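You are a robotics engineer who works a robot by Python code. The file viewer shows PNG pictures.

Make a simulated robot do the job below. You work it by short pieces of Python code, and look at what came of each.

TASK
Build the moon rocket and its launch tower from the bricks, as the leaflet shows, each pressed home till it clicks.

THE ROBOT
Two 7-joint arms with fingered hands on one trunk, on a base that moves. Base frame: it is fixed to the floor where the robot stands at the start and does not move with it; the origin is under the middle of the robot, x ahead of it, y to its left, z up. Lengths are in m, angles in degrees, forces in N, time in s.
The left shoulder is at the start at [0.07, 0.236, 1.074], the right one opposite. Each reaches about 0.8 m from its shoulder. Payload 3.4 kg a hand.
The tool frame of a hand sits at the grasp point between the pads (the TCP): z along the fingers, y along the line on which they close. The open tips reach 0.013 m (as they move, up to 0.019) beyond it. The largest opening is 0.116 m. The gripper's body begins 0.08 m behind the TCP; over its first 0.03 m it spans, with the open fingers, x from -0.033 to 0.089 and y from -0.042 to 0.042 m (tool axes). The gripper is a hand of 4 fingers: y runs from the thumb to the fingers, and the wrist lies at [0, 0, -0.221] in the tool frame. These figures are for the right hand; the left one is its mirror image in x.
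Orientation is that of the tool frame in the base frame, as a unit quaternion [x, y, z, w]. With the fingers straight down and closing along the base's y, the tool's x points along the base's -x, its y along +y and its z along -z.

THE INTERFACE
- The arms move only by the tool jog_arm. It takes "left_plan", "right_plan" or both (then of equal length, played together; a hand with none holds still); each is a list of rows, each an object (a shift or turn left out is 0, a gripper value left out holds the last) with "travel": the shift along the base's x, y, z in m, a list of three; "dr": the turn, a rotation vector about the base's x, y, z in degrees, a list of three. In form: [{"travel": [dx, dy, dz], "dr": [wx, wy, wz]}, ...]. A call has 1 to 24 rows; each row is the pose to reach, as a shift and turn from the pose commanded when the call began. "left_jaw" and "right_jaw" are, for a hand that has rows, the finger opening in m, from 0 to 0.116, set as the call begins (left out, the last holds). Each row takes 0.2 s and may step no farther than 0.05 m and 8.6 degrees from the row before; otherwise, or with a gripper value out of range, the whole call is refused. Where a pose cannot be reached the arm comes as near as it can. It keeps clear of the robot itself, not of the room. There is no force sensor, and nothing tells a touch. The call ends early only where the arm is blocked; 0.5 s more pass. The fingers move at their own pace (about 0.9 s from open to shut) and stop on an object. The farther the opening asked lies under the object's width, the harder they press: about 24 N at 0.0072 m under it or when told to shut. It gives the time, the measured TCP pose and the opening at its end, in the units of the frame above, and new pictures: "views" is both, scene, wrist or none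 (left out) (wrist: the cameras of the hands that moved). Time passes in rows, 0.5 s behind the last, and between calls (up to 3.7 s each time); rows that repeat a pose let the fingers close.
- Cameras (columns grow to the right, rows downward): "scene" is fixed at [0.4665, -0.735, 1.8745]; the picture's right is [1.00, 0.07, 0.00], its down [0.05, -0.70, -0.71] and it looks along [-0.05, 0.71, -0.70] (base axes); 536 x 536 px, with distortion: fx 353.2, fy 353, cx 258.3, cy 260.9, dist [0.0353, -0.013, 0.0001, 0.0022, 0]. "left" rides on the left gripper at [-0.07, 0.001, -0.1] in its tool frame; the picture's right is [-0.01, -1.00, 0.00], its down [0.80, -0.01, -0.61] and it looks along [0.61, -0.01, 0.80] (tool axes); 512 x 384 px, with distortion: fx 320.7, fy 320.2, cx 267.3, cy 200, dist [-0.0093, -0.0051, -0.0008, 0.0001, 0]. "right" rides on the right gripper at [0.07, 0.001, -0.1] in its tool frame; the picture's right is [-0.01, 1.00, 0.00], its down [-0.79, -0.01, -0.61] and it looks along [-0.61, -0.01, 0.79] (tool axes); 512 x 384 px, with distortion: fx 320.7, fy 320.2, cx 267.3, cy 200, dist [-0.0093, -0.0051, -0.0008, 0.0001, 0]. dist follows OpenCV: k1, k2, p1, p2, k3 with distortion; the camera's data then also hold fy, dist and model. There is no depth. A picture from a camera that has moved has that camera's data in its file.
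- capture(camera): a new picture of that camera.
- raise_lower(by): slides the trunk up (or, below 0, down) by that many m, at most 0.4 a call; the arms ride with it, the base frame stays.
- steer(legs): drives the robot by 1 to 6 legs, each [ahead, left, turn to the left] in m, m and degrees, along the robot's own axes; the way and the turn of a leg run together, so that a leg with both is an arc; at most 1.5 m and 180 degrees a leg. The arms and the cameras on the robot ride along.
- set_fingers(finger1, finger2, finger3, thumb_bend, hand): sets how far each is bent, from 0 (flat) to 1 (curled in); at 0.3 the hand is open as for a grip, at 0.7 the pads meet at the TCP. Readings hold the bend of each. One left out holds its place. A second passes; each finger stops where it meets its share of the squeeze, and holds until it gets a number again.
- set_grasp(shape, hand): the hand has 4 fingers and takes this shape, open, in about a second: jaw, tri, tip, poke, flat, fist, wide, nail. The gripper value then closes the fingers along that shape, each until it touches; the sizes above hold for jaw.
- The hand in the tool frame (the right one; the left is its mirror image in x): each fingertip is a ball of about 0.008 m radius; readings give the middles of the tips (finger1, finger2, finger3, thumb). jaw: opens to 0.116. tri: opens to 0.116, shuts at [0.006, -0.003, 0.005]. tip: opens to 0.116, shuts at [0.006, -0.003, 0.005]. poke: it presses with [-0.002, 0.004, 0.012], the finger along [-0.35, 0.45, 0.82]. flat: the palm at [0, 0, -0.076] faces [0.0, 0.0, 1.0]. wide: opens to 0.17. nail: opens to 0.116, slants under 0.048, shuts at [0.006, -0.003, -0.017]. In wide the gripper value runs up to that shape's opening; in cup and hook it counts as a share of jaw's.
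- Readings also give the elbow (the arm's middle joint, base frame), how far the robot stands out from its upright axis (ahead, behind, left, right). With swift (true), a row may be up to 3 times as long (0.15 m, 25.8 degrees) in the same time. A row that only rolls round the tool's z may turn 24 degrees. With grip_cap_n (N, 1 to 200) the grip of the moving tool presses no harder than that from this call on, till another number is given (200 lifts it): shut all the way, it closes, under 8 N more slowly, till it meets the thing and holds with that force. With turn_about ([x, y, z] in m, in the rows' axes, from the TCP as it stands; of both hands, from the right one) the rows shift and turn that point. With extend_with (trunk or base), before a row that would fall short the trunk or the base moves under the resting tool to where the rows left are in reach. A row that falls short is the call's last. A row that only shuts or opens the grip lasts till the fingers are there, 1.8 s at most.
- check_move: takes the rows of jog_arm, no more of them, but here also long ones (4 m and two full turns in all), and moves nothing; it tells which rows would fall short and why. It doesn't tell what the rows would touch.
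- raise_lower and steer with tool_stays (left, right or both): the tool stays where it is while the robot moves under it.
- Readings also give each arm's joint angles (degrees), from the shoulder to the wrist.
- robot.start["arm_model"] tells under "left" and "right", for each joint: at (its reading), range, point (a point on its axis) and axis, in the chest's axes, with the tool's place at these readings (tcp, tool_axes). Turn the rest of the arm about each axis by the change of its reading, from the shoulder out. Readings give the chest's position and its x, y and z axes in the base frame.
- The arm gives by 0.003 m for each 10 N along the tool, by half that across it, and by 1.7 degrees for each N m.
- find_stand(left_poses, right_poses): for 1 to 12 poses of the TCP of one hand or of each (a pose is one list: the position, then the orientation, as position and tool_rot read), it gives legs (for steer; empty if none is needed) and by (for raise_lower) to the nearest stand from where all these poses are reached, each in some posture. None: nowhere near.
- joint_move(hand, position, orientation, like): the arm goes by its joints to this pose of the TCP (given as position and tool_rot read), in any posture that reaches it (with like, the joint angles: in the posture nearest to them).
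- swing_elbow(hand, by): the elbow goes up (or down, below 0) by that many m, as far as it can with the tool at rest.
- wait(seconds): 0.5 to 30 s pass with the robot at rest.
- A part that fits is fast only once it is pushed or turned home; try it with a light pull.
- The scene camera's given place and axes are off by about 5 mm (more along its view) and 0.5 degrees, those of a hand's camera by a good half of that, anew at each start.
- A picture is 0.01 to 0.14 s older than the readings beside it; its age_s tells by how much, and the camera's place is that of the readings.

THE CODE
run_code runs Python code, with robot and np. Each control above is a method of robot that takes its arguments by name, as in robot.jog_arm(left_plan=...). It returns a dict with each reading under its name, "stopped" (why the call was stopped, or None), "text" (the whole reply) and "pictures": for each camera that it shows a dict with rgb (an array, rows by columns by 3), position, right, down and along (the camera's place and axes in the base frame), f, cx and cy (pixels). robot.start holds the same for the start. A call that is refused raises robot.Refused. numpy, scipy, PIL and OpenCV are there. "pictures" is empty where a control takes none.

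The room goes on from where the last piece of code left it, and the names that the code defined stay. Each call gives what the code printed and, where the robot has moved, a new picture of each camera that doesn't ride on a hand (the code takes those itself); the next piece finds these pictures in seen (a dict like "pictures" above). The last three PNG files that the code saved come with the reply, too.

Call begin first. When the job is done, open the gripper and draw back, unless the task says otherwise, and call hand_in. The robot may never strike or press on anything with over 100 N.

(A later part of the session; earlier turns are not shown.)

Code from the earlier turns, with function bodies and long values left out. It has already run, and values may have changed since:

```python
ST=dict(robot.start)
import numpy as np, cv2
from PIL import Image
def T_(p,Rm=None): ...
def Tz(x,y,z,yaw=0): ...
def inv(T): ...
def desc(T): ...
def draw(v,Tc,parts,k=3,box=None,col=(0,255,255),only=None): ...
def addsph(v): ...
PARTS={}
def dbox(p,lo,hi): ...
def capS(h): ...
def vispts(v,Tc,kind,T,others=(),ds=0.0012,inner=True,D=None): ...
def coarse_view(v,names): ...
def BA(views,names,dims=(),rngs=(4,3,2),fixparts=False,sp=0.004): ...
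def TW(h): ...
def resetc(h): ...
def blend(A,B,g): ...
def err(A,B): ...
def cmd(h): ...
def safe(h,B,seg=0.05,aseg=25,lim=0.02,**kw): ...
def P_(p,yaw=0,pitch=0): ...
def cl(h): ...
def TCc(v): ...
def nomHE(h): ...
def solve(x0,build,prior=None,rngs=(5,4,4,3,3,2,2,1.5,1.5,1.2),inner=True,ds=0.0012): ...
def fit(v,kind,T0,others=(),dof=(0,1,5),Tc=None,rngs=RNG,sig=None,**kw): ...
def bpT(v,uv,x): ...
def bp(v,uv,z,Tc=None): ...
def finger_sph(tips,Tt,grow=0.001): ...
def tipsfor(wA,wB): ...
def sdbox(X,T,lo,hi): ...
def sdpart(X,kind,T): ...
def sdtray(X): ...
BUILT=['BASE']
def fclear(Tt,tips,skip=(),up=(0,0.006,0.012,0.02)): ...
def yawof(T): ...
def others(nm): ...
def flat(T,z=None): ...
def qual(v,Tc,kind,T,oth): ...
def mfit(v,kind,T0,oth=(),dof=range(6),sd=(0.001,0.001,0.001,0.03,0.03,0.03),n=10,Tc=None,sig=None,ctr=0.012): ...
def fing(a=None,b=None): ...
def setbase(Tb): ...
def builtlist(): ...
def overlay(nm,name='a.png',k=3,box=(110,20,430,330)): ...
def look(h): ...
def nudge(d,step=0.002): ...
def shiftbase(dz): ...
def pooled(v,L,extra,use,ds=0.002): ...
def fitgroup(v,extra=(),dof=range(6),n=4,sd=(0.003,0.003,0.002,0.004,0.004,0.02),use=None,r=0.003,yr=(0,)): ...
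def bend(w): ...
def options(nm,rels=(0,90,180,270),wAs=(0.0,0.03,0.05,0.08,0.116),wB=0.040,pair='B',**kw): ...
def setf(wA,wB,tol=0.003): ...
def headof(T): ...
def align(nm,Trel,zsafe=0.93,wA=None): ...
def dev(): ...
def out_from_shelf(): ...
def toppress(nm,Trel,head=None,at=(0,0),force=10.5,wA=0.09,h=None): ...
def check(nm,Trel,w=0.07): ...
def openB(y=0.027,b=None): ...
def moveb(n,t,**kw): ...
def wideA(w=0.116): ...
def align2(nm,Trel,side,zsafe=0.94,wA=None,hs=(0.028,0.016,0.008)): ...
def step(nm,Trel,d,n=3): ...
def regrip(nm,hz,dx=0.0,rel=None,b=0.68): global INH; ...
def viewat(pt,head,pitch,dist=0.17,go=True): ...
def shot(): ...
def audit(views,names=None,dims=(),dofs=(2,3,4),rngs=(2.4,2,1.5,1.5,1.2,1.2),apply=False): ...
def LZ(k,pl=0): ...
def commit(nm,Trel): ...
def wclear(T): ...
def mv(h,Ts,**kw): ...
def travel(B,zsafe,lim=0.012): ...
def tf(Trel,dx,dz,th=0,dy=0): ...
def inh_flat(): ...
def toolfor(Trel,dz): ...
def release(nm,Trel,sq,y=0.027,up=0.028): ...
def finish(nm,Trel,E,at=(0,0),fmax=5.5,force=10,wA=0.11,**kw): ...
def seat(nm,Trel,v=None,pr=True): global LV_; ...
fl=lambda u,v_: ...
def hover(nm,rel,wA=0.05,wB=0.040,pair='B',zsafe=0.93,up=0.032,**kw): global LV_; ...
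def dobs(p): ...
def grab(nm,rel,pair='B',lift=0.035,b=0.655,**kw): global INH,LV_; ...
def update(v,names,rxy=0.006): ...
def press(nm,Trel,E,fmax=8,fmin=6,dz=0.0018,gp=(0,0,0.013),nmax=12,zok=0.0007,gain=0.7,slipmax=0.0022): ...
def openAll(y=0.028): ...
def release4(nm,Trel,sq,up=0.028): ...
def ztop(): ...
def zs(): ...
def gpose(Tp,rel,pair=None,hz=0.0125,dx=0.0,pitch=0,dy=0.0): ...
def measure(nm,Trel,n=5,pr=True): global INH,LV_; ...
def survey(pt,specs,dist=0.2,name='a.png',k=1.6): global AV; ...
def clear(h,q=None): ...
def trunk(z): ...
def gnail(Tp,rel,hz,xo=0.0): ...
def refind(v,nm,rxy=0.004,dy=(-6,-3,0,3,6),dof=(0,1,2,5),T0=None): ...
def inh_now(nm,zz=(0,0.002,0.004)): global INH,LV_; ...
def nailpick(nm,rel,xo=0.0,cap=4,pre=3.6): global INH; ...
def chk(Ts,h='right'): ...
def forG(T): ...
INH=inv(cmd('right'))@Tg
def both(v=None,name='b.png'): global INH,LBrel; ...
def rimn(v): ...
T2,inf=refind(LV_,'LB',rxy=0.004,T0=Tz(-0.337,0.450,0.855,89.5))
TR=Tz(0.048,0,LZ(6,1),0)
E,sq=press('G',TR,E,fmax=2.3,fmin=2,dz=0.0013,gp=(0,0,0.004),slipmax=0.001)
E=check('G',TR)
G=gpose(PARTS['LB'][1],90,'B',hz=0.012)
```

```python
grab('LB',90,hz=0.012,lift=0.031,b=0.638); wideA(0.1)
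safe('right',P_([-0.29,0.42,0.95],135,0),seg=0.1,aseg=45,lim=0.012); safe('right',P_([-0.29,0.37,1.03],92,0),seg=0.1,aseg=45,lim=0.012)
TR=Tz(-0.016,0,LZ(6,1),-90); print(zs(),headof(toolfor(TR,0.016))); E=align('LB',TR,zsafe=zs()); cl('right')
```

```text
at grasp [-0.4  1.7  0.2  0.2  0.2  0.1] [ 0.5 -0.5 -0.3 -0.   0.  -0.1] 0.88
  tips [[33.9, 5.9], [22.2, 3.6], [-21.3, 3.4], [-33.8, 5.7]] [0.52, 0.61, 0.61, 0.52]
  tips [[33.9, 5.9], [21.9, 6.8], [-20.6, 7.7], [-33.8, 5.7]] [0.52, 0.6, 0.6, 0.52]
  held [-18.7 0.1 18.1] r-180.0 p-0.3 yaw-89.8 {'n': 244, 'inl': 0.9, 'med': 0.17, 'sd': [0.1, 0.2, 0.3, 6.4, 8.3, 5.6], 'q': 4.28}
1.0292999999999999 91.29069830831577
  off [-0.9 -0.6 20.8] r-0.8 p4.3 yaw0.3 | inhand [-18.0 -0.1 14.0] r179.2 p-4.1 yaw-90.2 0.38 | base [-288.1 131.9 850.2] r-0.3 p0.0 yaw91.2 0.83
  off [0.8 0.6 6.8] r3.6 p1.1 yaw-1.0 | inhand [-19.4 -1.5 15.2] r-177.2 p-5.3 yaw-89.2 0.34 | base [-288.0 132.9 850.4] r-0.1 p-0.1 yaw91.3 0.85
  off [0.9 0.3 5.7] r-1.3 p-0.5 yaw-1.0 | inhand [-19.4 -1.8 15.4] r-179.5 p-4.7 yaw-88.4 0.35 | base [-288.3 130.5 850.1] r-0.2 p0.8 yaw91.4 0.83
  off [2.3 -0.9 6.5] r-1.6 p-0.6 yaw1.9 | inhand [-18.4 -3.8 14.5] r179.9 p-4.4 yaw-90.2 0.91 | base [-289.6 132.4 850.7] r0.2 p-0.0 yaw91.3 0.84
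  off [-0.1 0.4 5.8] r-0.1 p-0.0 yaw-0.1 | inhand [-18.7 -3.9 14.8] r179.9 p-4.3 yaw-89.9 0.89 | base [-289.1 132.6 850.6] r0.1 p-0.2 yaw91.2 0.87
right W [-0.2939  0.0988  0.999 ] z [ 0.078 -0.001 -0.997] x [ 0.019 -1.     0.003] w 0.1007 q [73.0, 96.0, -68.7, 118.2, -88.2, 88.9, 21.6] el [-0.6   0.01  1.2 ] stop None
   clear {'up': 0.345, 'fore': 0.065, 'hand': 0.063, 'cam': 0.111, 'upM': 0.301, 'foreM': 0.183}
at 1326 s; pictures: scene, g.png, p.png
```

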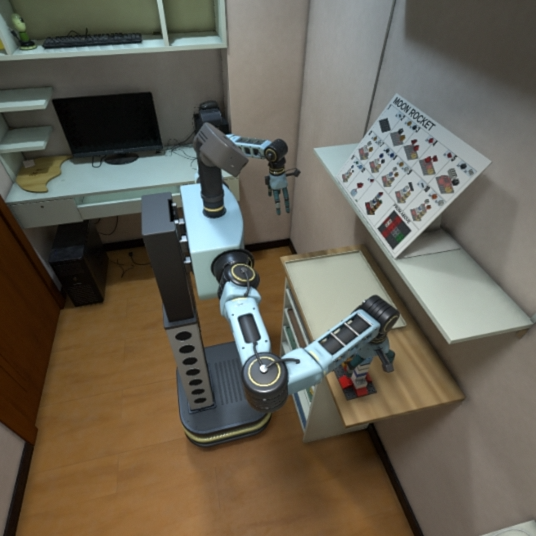

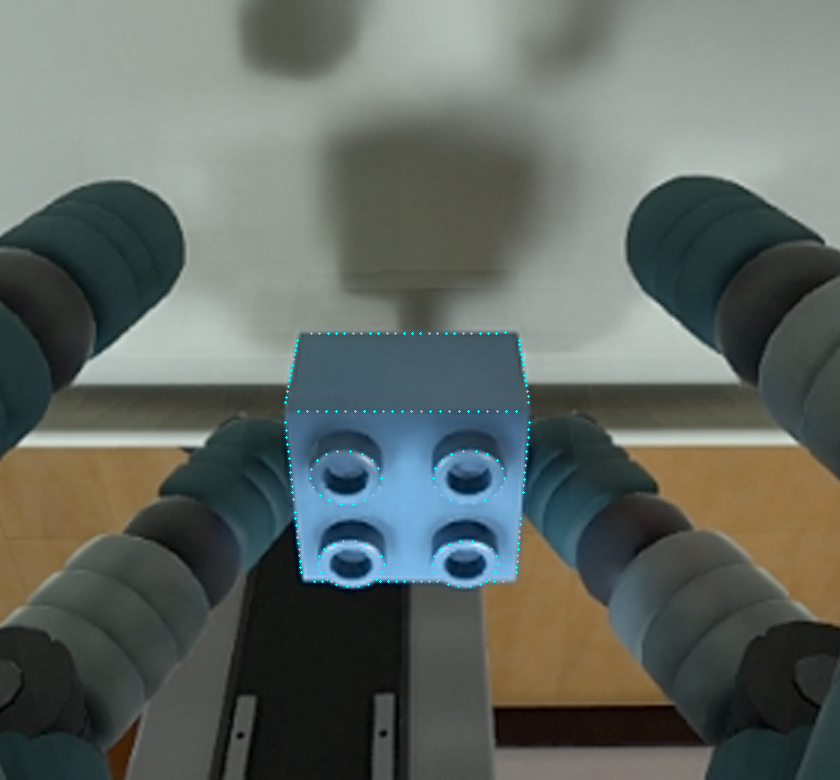

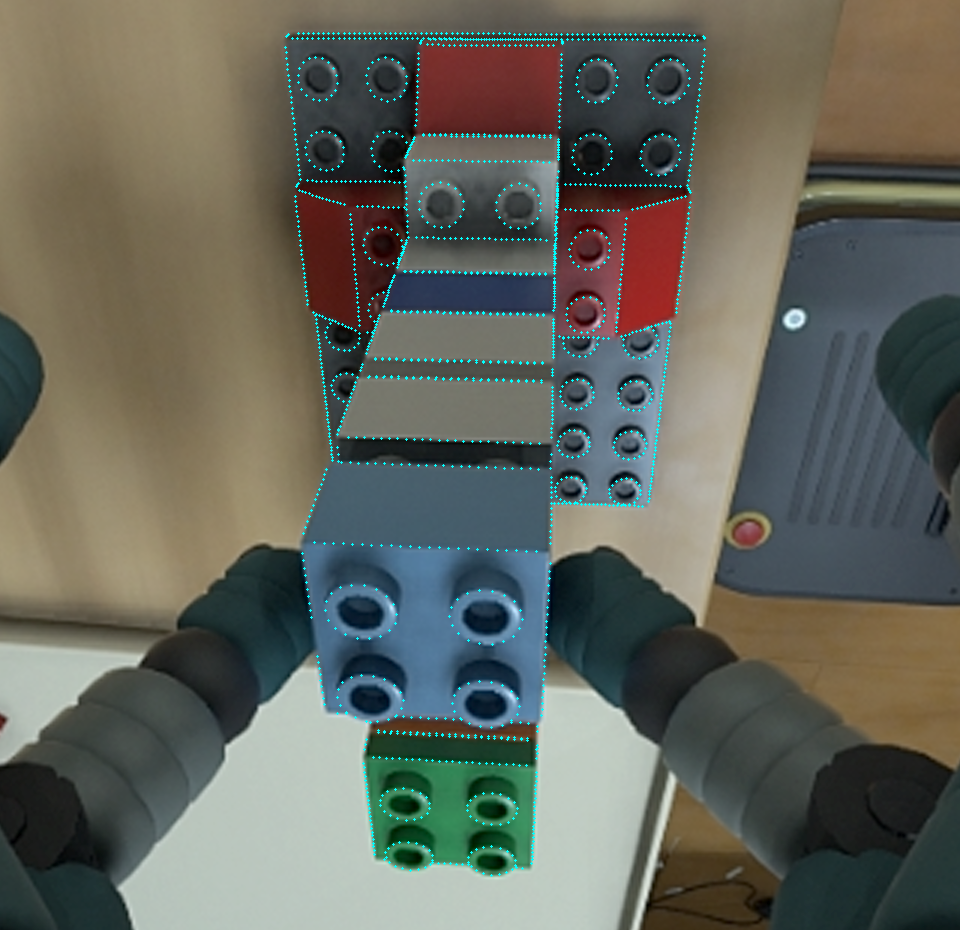

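```python
E=measure('LB',TR)
assert np.abs(E[:2,3]).max()<0.0009
E=finish('LB',TR,E,force=10,fmax=4); print('LB' in BUILT)
```

```text
off [-0.1 0.4 5.8] r-0.1 p-0.0 yaw-0.1 | inhand [-18.7 -3.9 14.8] r179.9 p-4.3 yaw-89.9 0.9 | base [-289.1 132.6 850.6] r0.1 p-0.2 yaw91.2 0.87
   press [-0.4 -0.1 4.7] r-0.0 p0.0 yaw-0.2 give 0.7 / -0.3 slip 0.0
   press [-0.1 -0.0 3.2] r0.1 p-0.7 yaw0.2 give 0.8 / 1.2 slip 0.4
   press [-0.1 -0.1 3.3] r-0.1 p-0.7 yaw-0.0 give 1.1 / 0.1 slip 2.0
   press [-0.1 -0.0 3.2] r-0.4 p-0.1 yaw-0.0 give 1.6 / 1.1 slip 3.3
   opened 1 [ 30.8 -32. ]
  seat LB [-0.2 -0.3 3.3] r-0.4 p-0.7 yaw-0.1 0.91 | xy fixed [0.0 0.0 3.1] r-0.2 p-1.2 yaw0.0 0.91 | base [-289.5 132.9 851.6] r-0.0 p-0.0 yaw90.9 0.82
   top press [ 6.1  6.7 11.8] travel 12.8 [-0.3  0.9 11.8  0.8 -1.  -0.2]
  tips [[59.0, 5.2], [42.2, 5.0], [-42.0, 4.3], [-59.2, 5.5]] [0.35, 0.46, 0.46, 0.35]
  seat LB [-0.1 -0.2 0.3] r-0.3 p0.1 yaw0.3 0.84 | xy fixed [0.0 0.0 0.1] r-0.1 p-0.4 yaw0.0 0.84 | base [-290.1 132.5 849.9] r0.1 p0.0 yaw90.9 0.84
committed LB
True
at 1341 s; pictures: scene, p.png, r.png
```

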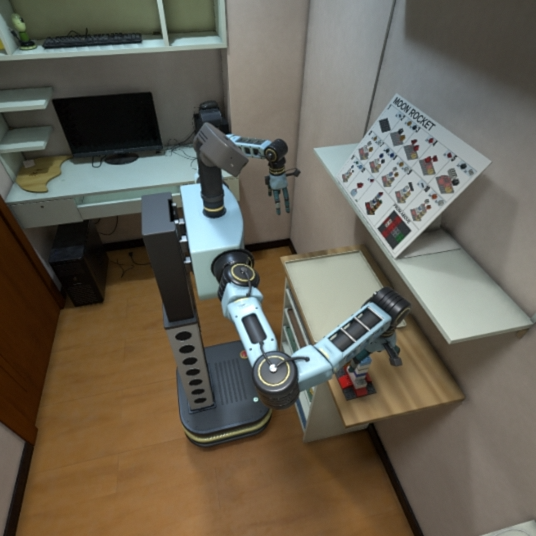

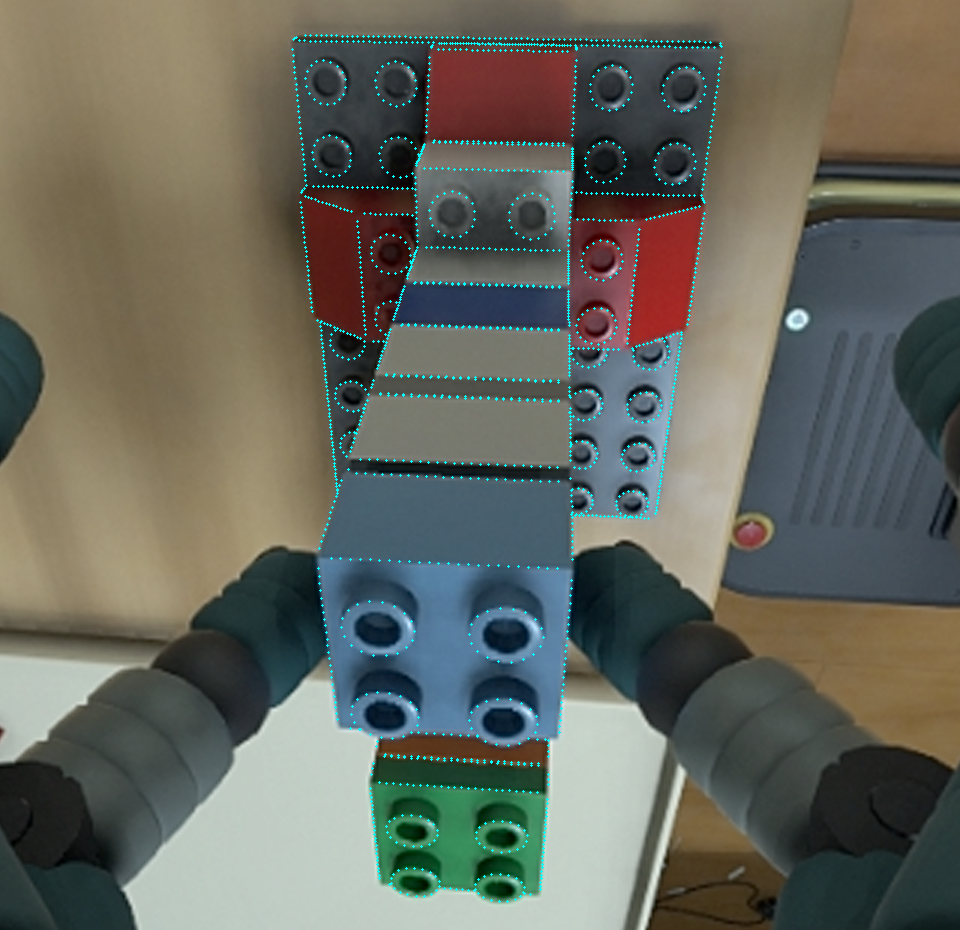

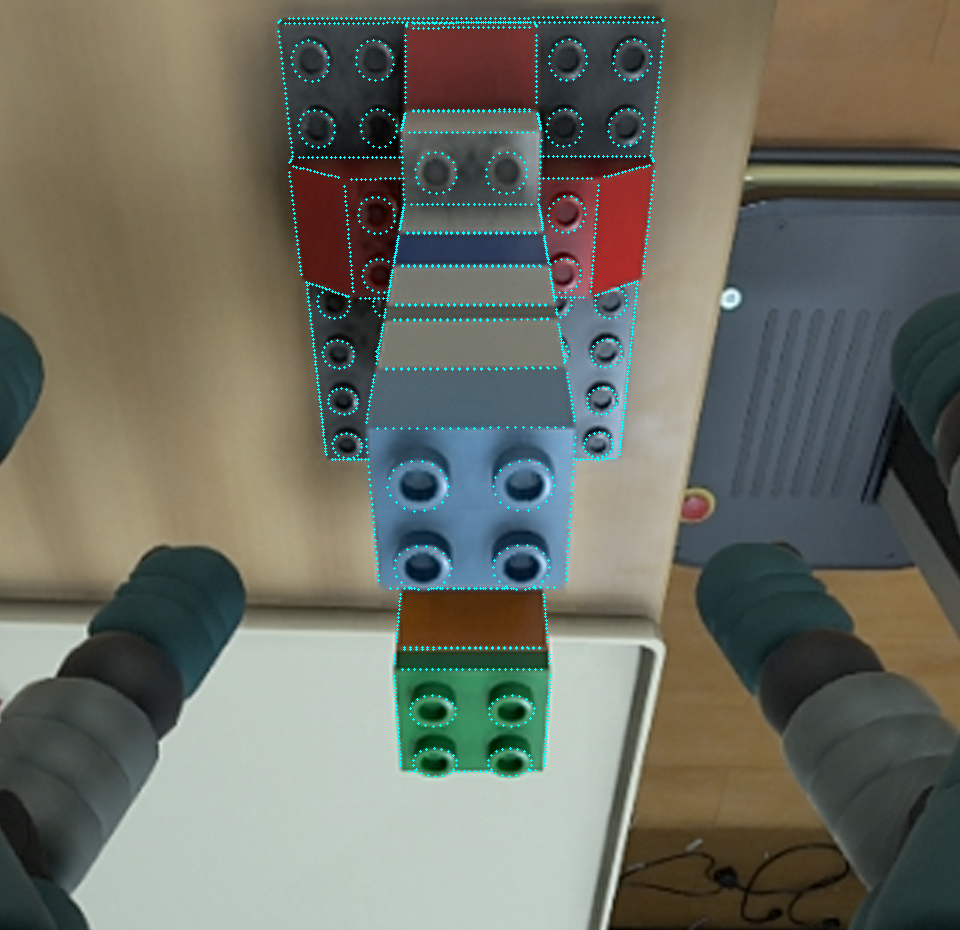

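```python
import os,glob
print(os.getcwd(),[(f,os.path.getsize(f)) for f in sorted(glob.glob('*.png'),key=os.path.getmtime)])
def isview(x): return isinstance(x,dict) and 'rgb' in x
for k,x in list(globals().items()):
    if isview(x): print(k,np.round(x.get('position',[0]),2),np.round(x.get('along',[0]),2))
    elif isinstance(x,(list,tuple)) and len(x) and isview(x[0]): print(k,len(x),[np.round(y['position'],2).tolist() for y in x][:8])
    elif isinstance(x,dict) and len(x) and isview(list(x.values())[0]): print(k,list(x.keys()))
```

```text
/workdir/runs/start0 [('left.png', 215501), ('right.png', 242609), ('s.png', 1354503), ('tl.png', 863712), ('tc.png', 901970), ('tr.png', 866666), ('br.png', 828571), ('bc.png', 871637), ('bl.png', 810821), ('c.png', 784901), ('a.png', 488830), ('c0.png', 533945), ('c1.png', 531664), ('b.png', 673927), ('h.png', 642512), ('g.png', 493561), ('p.png', 767890), ('r.png', 741456)]
seen ['scene']
S0 [ 0.47 -0.74  1.87] [-0.05  0.71 -0.7 ]
R0 [ 0.48 -0.14  1.26] [ 0.61 -0.01 -0.79]
L 1 [[0.49, 0.1, 1.5]]
LV ['tl', 'tc', 'tr', 'br', 'bc', 'bl']
T 1 [[0.54, 0.12, 1.21]]
R1 [ 0.48 -0.15  1.46] [ 0.61 -0.01 -0.79]
Traceback (most recent call last):
  File "code150", line 7, in <module>
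    elif isinstance(x,(list,tuple)) and len(x) and isview(x[0]): print(k,len(x),[np.round(y['position'],2).tolist() for y in x][:8])
                                                                                          ~^^^^^^^^^^^^
KeyError: 'position'
at 1341 s; pictures: none, as the robot has not moved
```

View /workdir/runs/start0/br.png

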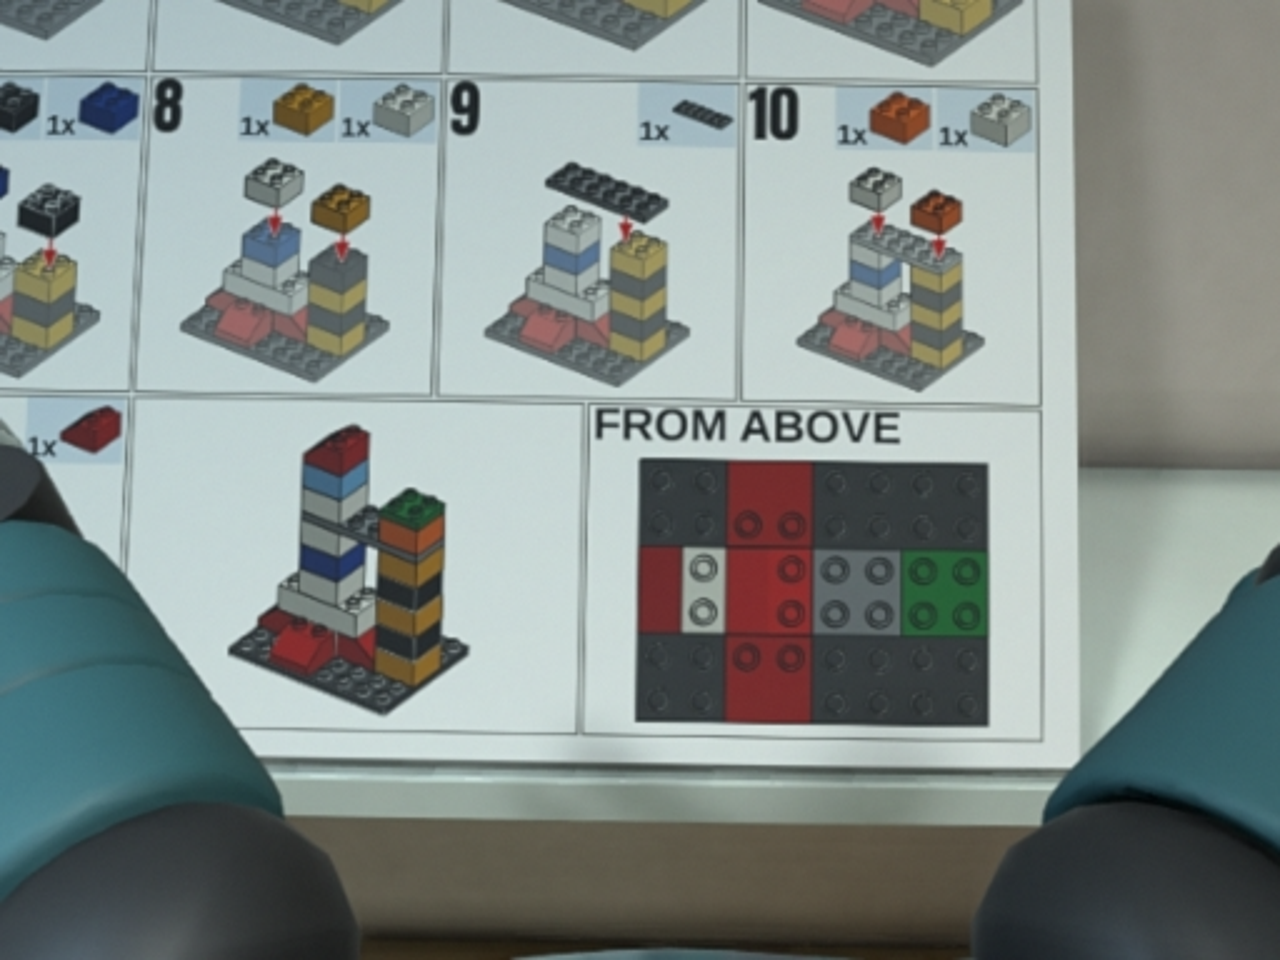

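View /workdir/runs/start0/bc.png

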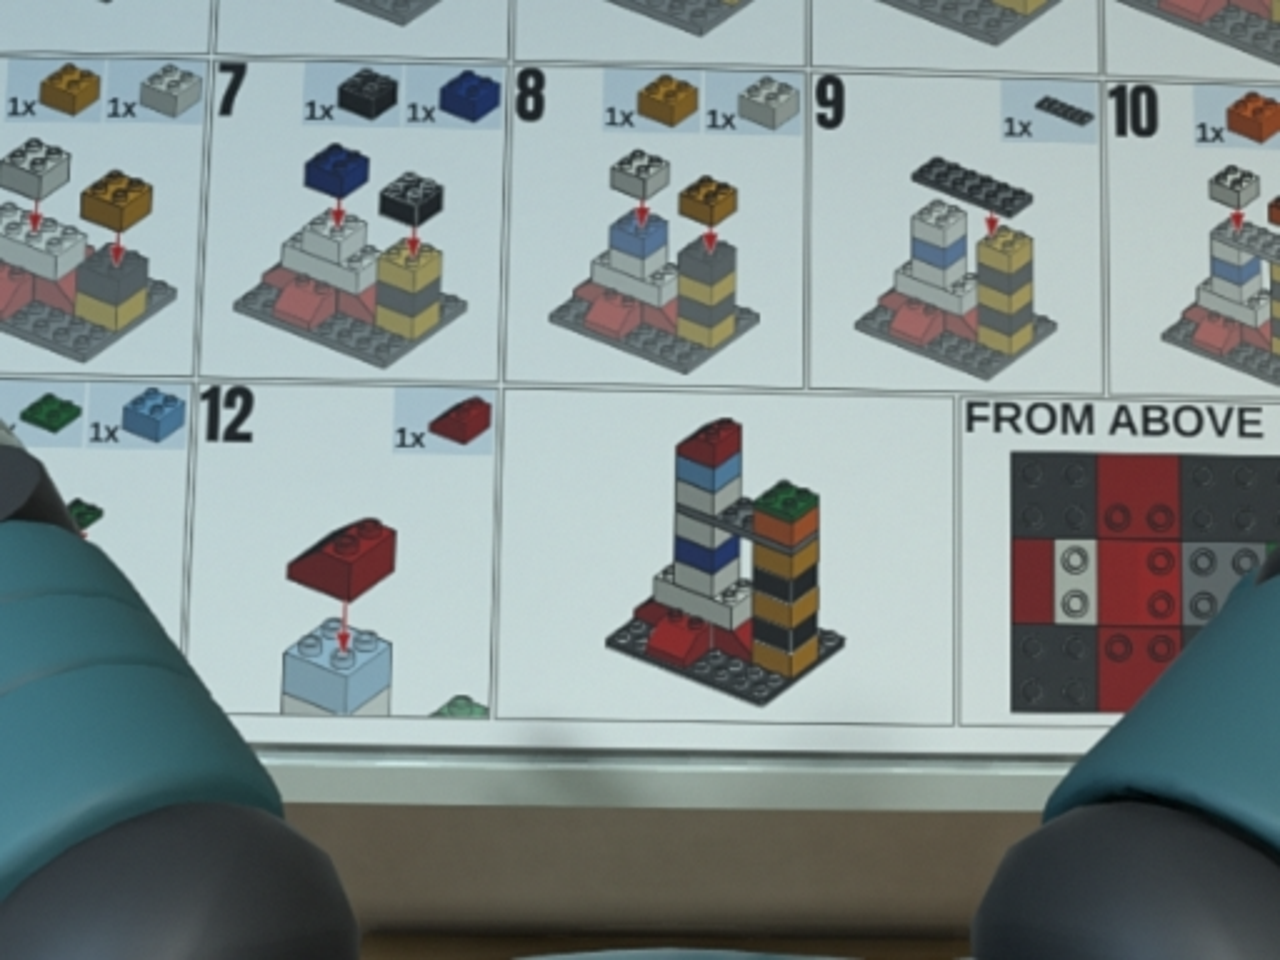

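View /workdir/runs/start0/bl.png

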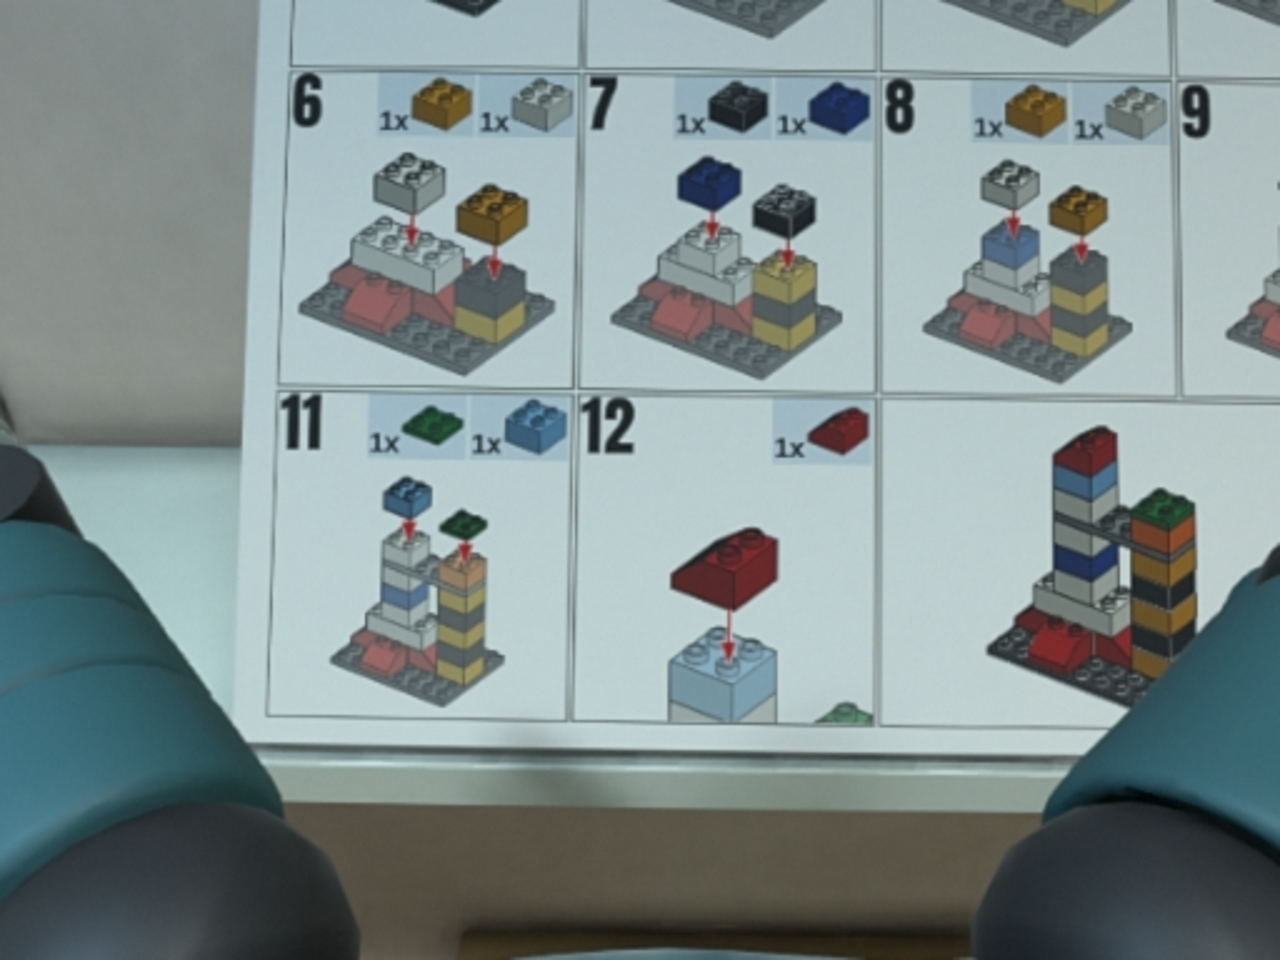

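```python
mv('right',T_([0,0,0.02])@cmd('right'),step=0.02); print(zs())
safe('right',P_([-0.29,0.39,1.05],92,0),seg=0.1,lim=0.012); safe('right',P_([-0.28,0.42,0.902],60,0),seg=0.08,aseg=45,lim=0.012); trunk(1.15); cl('right')
setf(0.116,0.04)
G=gpose(PARTS['R5'][1],0,'B',hz=0.012,dx=0.001); print(desc(G),wclear(T_([0,0,0.026])@G)); chk([T_([0,0,0.026])@G,G])
safe('right',P_([-0.17,0.36,0.898],50,0),seg=0.04,lim=0.012); cl('right')
v=look('right'); Tk,inf=refind(v,'R5',rxy=0.008,dy=(-6,0,6)); print(desc(Tk),inf)
Image.fromarray(draw(v,v['Tc'],[(PARTS['R5'][0],Tk)],2)).save('h.png')
```

```text
1.0421
chest 1.1529 left z 0.9968
right W [-0.2793  0.4198  0.9026] z [-0.001 -0.003 -1.   ] x [-0.502 -0.865  0.003] w 0.1031 q [78.3, 39.6, -83.0, 117.0, -98.3, 93.7, 106.7] el [-0.38  0.13  1.11] stop None
   clear {'up': 0.14, 'fore': 0.06, 'hand': 0.06, 'cam': 0.196, 'upM': 0.069, 'foreM': 0.071}
[-91.3 302.8 871.5] r180.0 p0.0 yaw-131.2 0.0274999999999999
every row is in reach
right fingertips at the last pose, as now bent (base frame): [[0.793, 0.045, 0.866], [0.841, 0.065, 0.866], [0.894, 0.042, 0.866], [0.913, -0.007, 0.866]]
right W [-0.1699  0.3598  0.8973] z [-0.001  0.002 -1.   ] x [-0.641 -0.768 -0.001] w 0.117 q [79.0, 39.1, -81.2, 92.8, -98.3, 91.9, 92.9] el [-0.38  0.13  1.11] stop None
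   clear {'up': 0.137, 'fore': 0.025, 'hand': 0.025, 'cam': 0.163, 'upM': 0.071, 'foreM': 0.064}
[-79.2 315.1 855.5] r0.0 p0.0 yaw49.1 {'n': 94, 'inl': 0.76, 'med': 0.08, 'q': 3.26}
at 1357 s; pictures: scene, h.png
```

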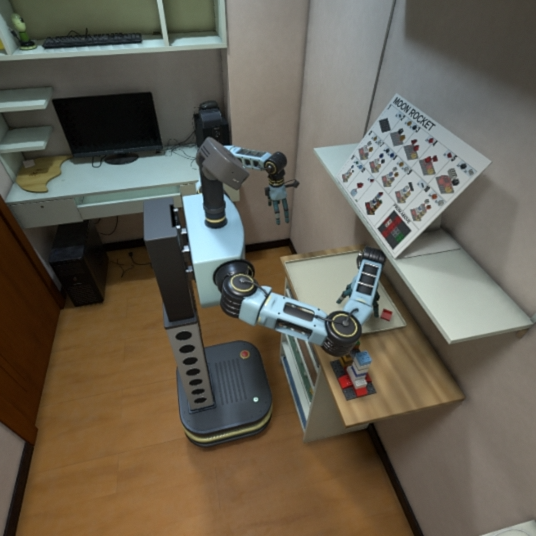

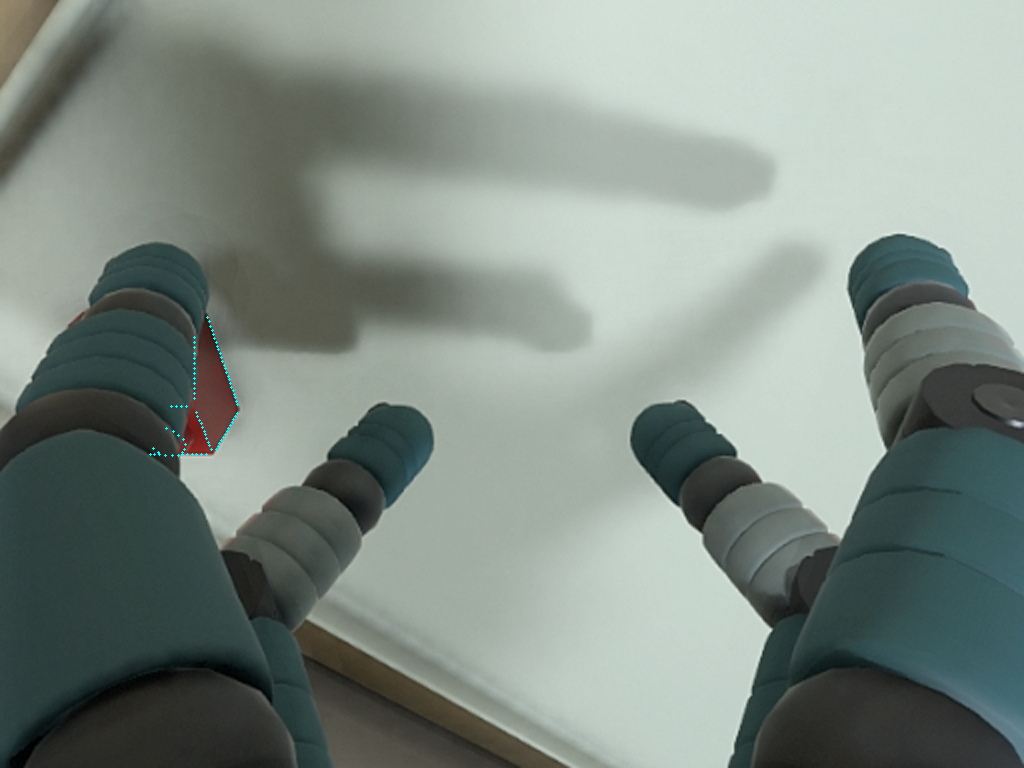

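```python
safe('right',T_([0,0,0.027])@G,seg=0.035,lim=0.012); cl('right')
v=look('right'); Tk,inf=refind(v,'R5',rxy=0.005,dy=(-4,0,4)); print(desc(Tk),inf); PARTS['R5'][1]=Tk
Image.fromarray(draw(v,v['Tc'],[(PARTS['R5'][0],Tk)],2)).save('h.png')
G=gpose(Tk,0,'B',hz=0.012,dx=0.001); tp=np.array(ST['right_fingertips']); print(fclear(G,tp,skip=['R5']))
C,r=finger_sph(tp,G,0); print('max n of fingers',(C[:,0]+r).max())
```

```text
right W [-0.0927  0.3016  0.899 ] z [ 0.001  0.002 -1.   ] x [-0.655 -0.756 -0.003] w 0.117 q [81.0, 33.8, -80.7, 68.3, -98.5, 90.9, 74.9] el [-0.36  0.15  1.12] stop None
   clear {'up': 0.121, 'fore': 0.024, 'hand': 0.024, 'cam': 0.125, 'upM': 0.069, 'foreM': 0.068}
[-77.8 316.2 854.8] r0.0 p0.0 yaw48.9 {'n': 204, 'inl': 0.84, 'med': 0.2, 'q': 4.04}
[('tray', 2.7)]
max n of fingers -0.02674435261225083
at 1359 s; pictures: scene, h.png
```

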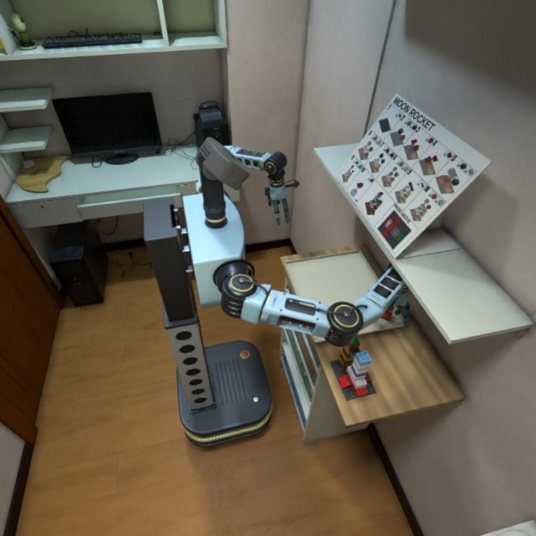

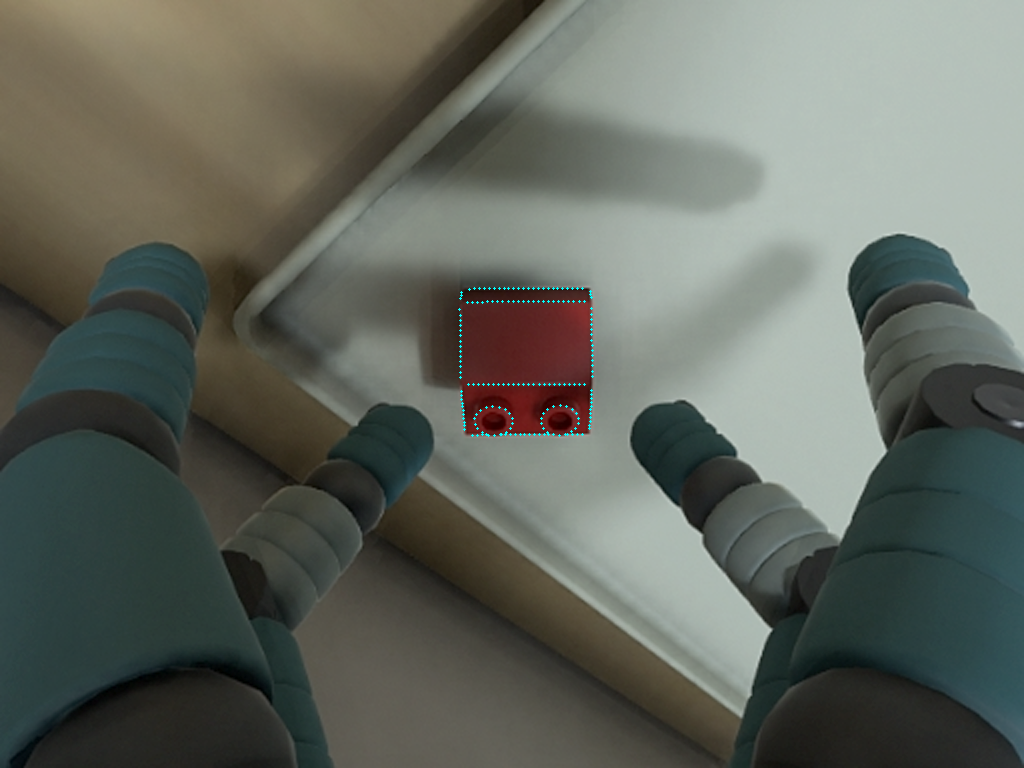

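```python
grab('R5',0,hz=0.012,lift=0.026,b=0.638,dx=0.001)
safe('right',P_([-0.285,0.40,0.897],60,0),seg=0.05,lim=0.012); inh_now('R5',(0,0.002))
safe('right',P_([-0.292,0.38,1.05],92,0),seg=0.08,aseg=45,lim=0.012); trunk(1.21); inh_now('R5',(0,0.002))
TR=Tz(-0.016,0,LZ(7,1),0); print(zs(),headof(toolfor(TR,0.016))); chk([toolfor(TR,0.035),toolfor(TR,-0.012)])
E=align('R5',TR,zsafe=zs()); cl('right')
```

```text
at grasp [-0.3  0.  -2.   0.1 -0.2  0.1] [-1.2 -0.5  0.3  0.  -0.  -0.2] 0.9
  tips [[65.7, 5.4], [21.7, 3.7], [-21.9, 4.4], [-66.4, 4.1]] [0.3, 0.6, 0.61, 0.25]
  tips [[65.7, 5.4], [22.3, 5.9], [-22.9, 6.6], [-66.4, 4.1]] [0.3, 0.6, 0.6, 0.25]
  held [-18.2 -2.0 15.7] r-178.7 p-0.7 yaw179.9 {'n': 190, 'inl': 0.83, 'med': 0.18, 'sd': [0.3, 0.1, 0.3, 15.7, 12.3, 11.1], 'q': 3.18}
inh [-18.2 -2.0 15.6] r-178.5 p-1.4 yaw179.8 0.88 z 881.3 [[65.7, 5.4], [20.2, 4.3], [-23.9, 4.5], [-66.4, 4.1]]
chest 1.2059 left z 1.0542
inh [-18.4 -2.2 15.8] r-178.5 p-0.1 yaw179.7 0.85 z 1036.1 [[65.7, 5.4], [18.6, 4.2], [-23.9, 4.5], [-66.4, 4.1]]
1.0421 90.55707652109241
every row is in reach
right fingertips at the last pose, as now bent (base frame): [[0.674, -0.257, 0.997], [0.706, -0.207, 0.997], [0.747, -0.193, 0.997], [0.798, -0.215, 0.997]]
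  off [0.3 1.0 16.8] r1.6 p-0.4 yaw0.5 | inhand [-18.2 -2.2 15.4] r-178.2 p0.4 yaw179.5 0.69 | base [-289.1 132.0 850.4] r-0.1 p-0.0 yaw90.6 0.82
  off [-0.3 -0.7 8.3] r1.7 p-0.2 yaw-0.0 | inhand [-18.0 -2.2 15.4] r-178.2 p0.2 yaw179.4 0.72 | base [-289.6 132.0 850.1] r-0.3 p0.1 yaw90.7 0.84
  off [-0.2 0.2 5.2] r1.5 p-0.1 yaw0.0 | inhand [-18.0 -2.1 15.3] r-178.1 p0.2 yaw179.4 0.72 | base [-289.8 132.3 850.7] r-0.3 p0.1 yaw90.6 0.84
  off [0.1 1.0 5.4] r1.4 p-0.2 yaw0.1 | inhand [-18.0 -2.1 15.4] r-178.0 p0.3 yaw179.3 0.71 | base [-289.7 132.5 851.1] r-0.0 p0.0 yaw90.6 0.83
  off [-0.2 -0.3 6.0] r1.9 p-0.1 yaw-0.4 | inhand [-18.0 -2.1 15.4] r-178.0 p0.1 yaw179.4 0.7 | base [-289.6 132.4 850.9] r-0.3 p0.1 yaw91.1 0.83
right W [-0.2917  0.0985  1.0192] z [ 0.002  0.001 -1.   ] x [-0.004 -1.    -0.001] w 0.117 q [84.1, 91.9, -78.5, 114.4, -87.7, 94.7, 23.0] el [-0.58  0.01  1.22] stop None
   clear {'up': 0.328, 'fore': 0.049, 'hand': 0.048, 'cam': 0.094, 'upM': 0.293, 'foreM': 0.188}
at 1384 s; pictures: scene, g.png, b.png, p.png
```

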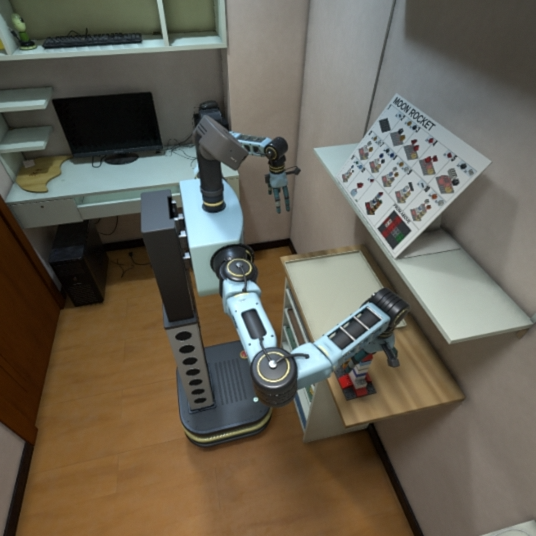

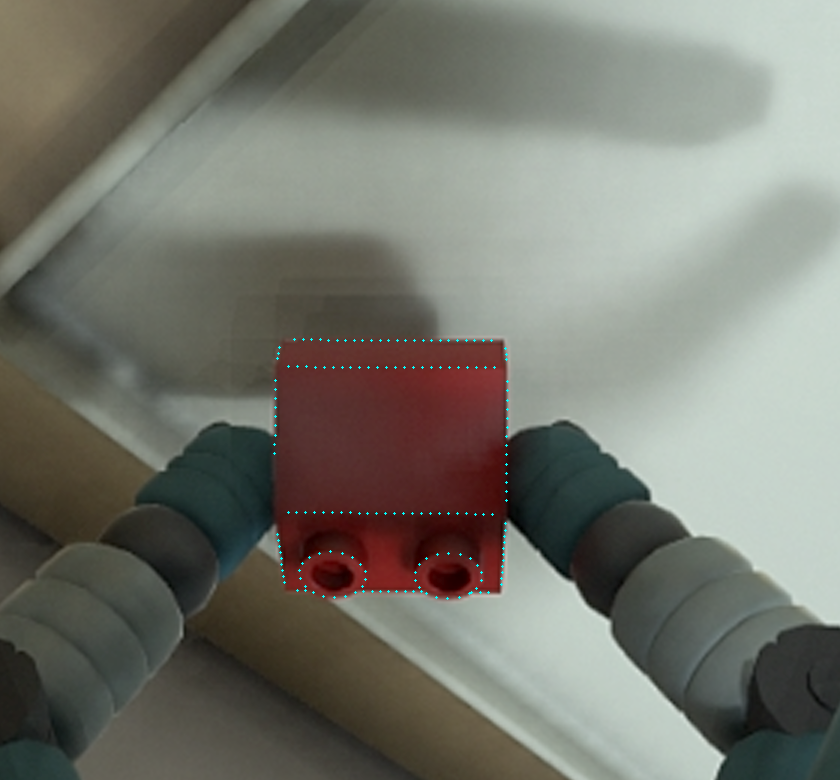

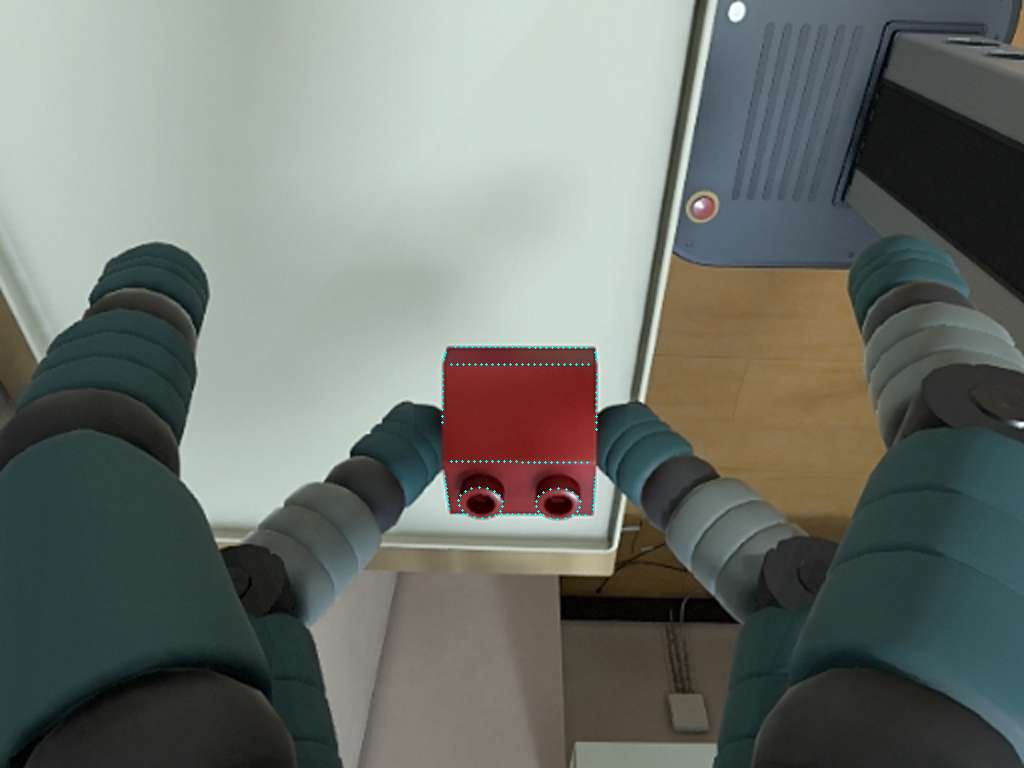

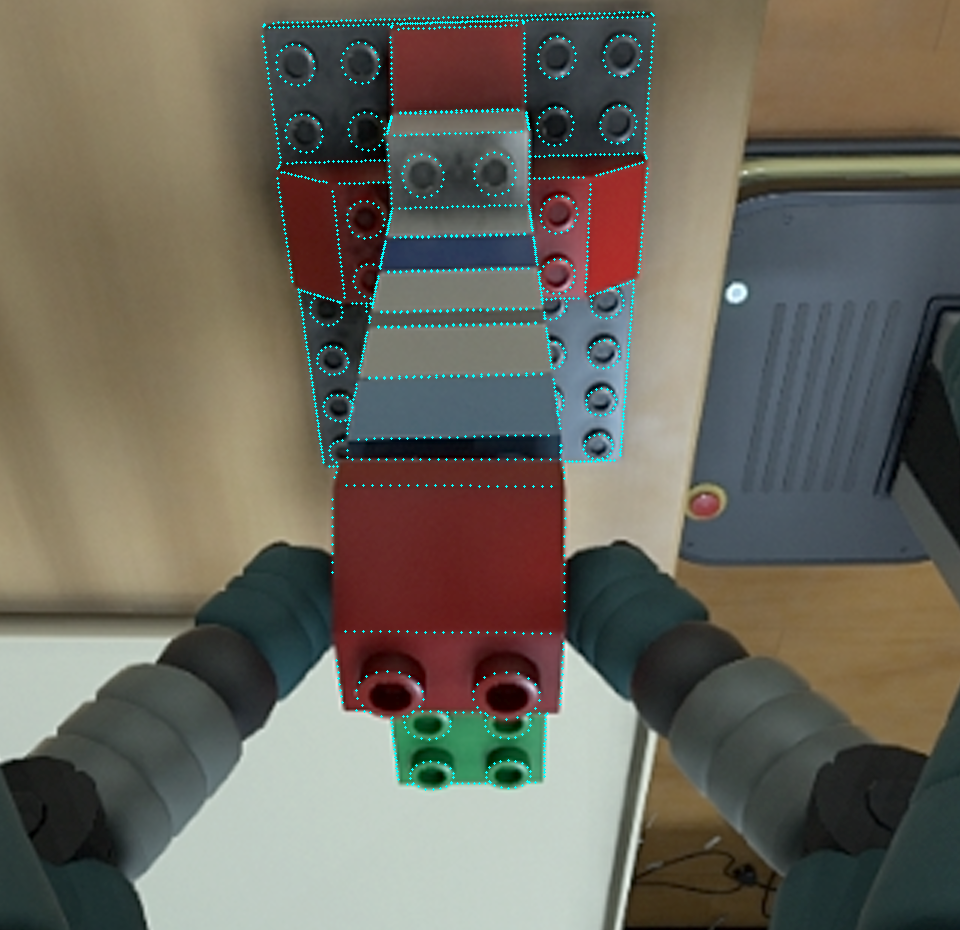

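```python
for i in range(3):
    mv('right',PARTS['BASE'][1]@T_([0,0,0.0058])@TR@inv(INH),step=0.004,contact=True); E=measure('R5',TR)
    if np.abs(E[:2,3]).max()<0.0005 and np.abs(err(np.eye(4),E)[3:]).max()<0.8: break
E,sq=press('R5',TR,E,fmax=4,fmin=4)
E=release('R5',TR,sq)
```

```text
off [1.1 0.0 5.9] r0.0 p-0.4 yaw0.2 | inhand [-18.1 -2.1 15.4] r-178.0 p0.5 yaw179.3 0.7 | base [-289.5 131.4 850.9] r-0.4 p0.1 yaw90.9 0.83
  off [-0.1 -0.0 6.3] r-0.1 p-0.2 yaw0.2 | inhand [-18.0 -2.1 15.4] r-178.1 p0.3 yaw179.4 0.7 | base [-289.7 130.8 850.3] r-0.3 p0.4 yaw90.6 0.82
   press [-0.2 0.0 4.3] r-0.2 p-0.1 yaw0.2 give -0.3 / -2.1 slip 0.0
   press [-0.2 0.2 3.7] r-0.3 p0.0 yaw0.1 give 0.6 / 1.0 slip 0.3
   press [-0.1 0.2 3.2] r-0.4 p1.0 yaw0.2 give 1.0 / 0.3 slip 1.3
   press [-0.4 0.2 3.3] r0.3 p0.7 yaw0.3 give 1.2 / 0.8 slip 3.0
   opened 1 [ 32.1 -31.3]
  seat R5 [-0.3 0.3 3.3] r1.2 p1.1 yaw0.6 0.84 | xy fixed [0.0 0.0 3.1] r-0.1 p1.1 yaw-0.0 0.86 | base [-289.4 131.7 851.5] r-0.3 p0.1 yaw90.6 0.81
at 1391 s; pictures: scene, p.png, r.png
```

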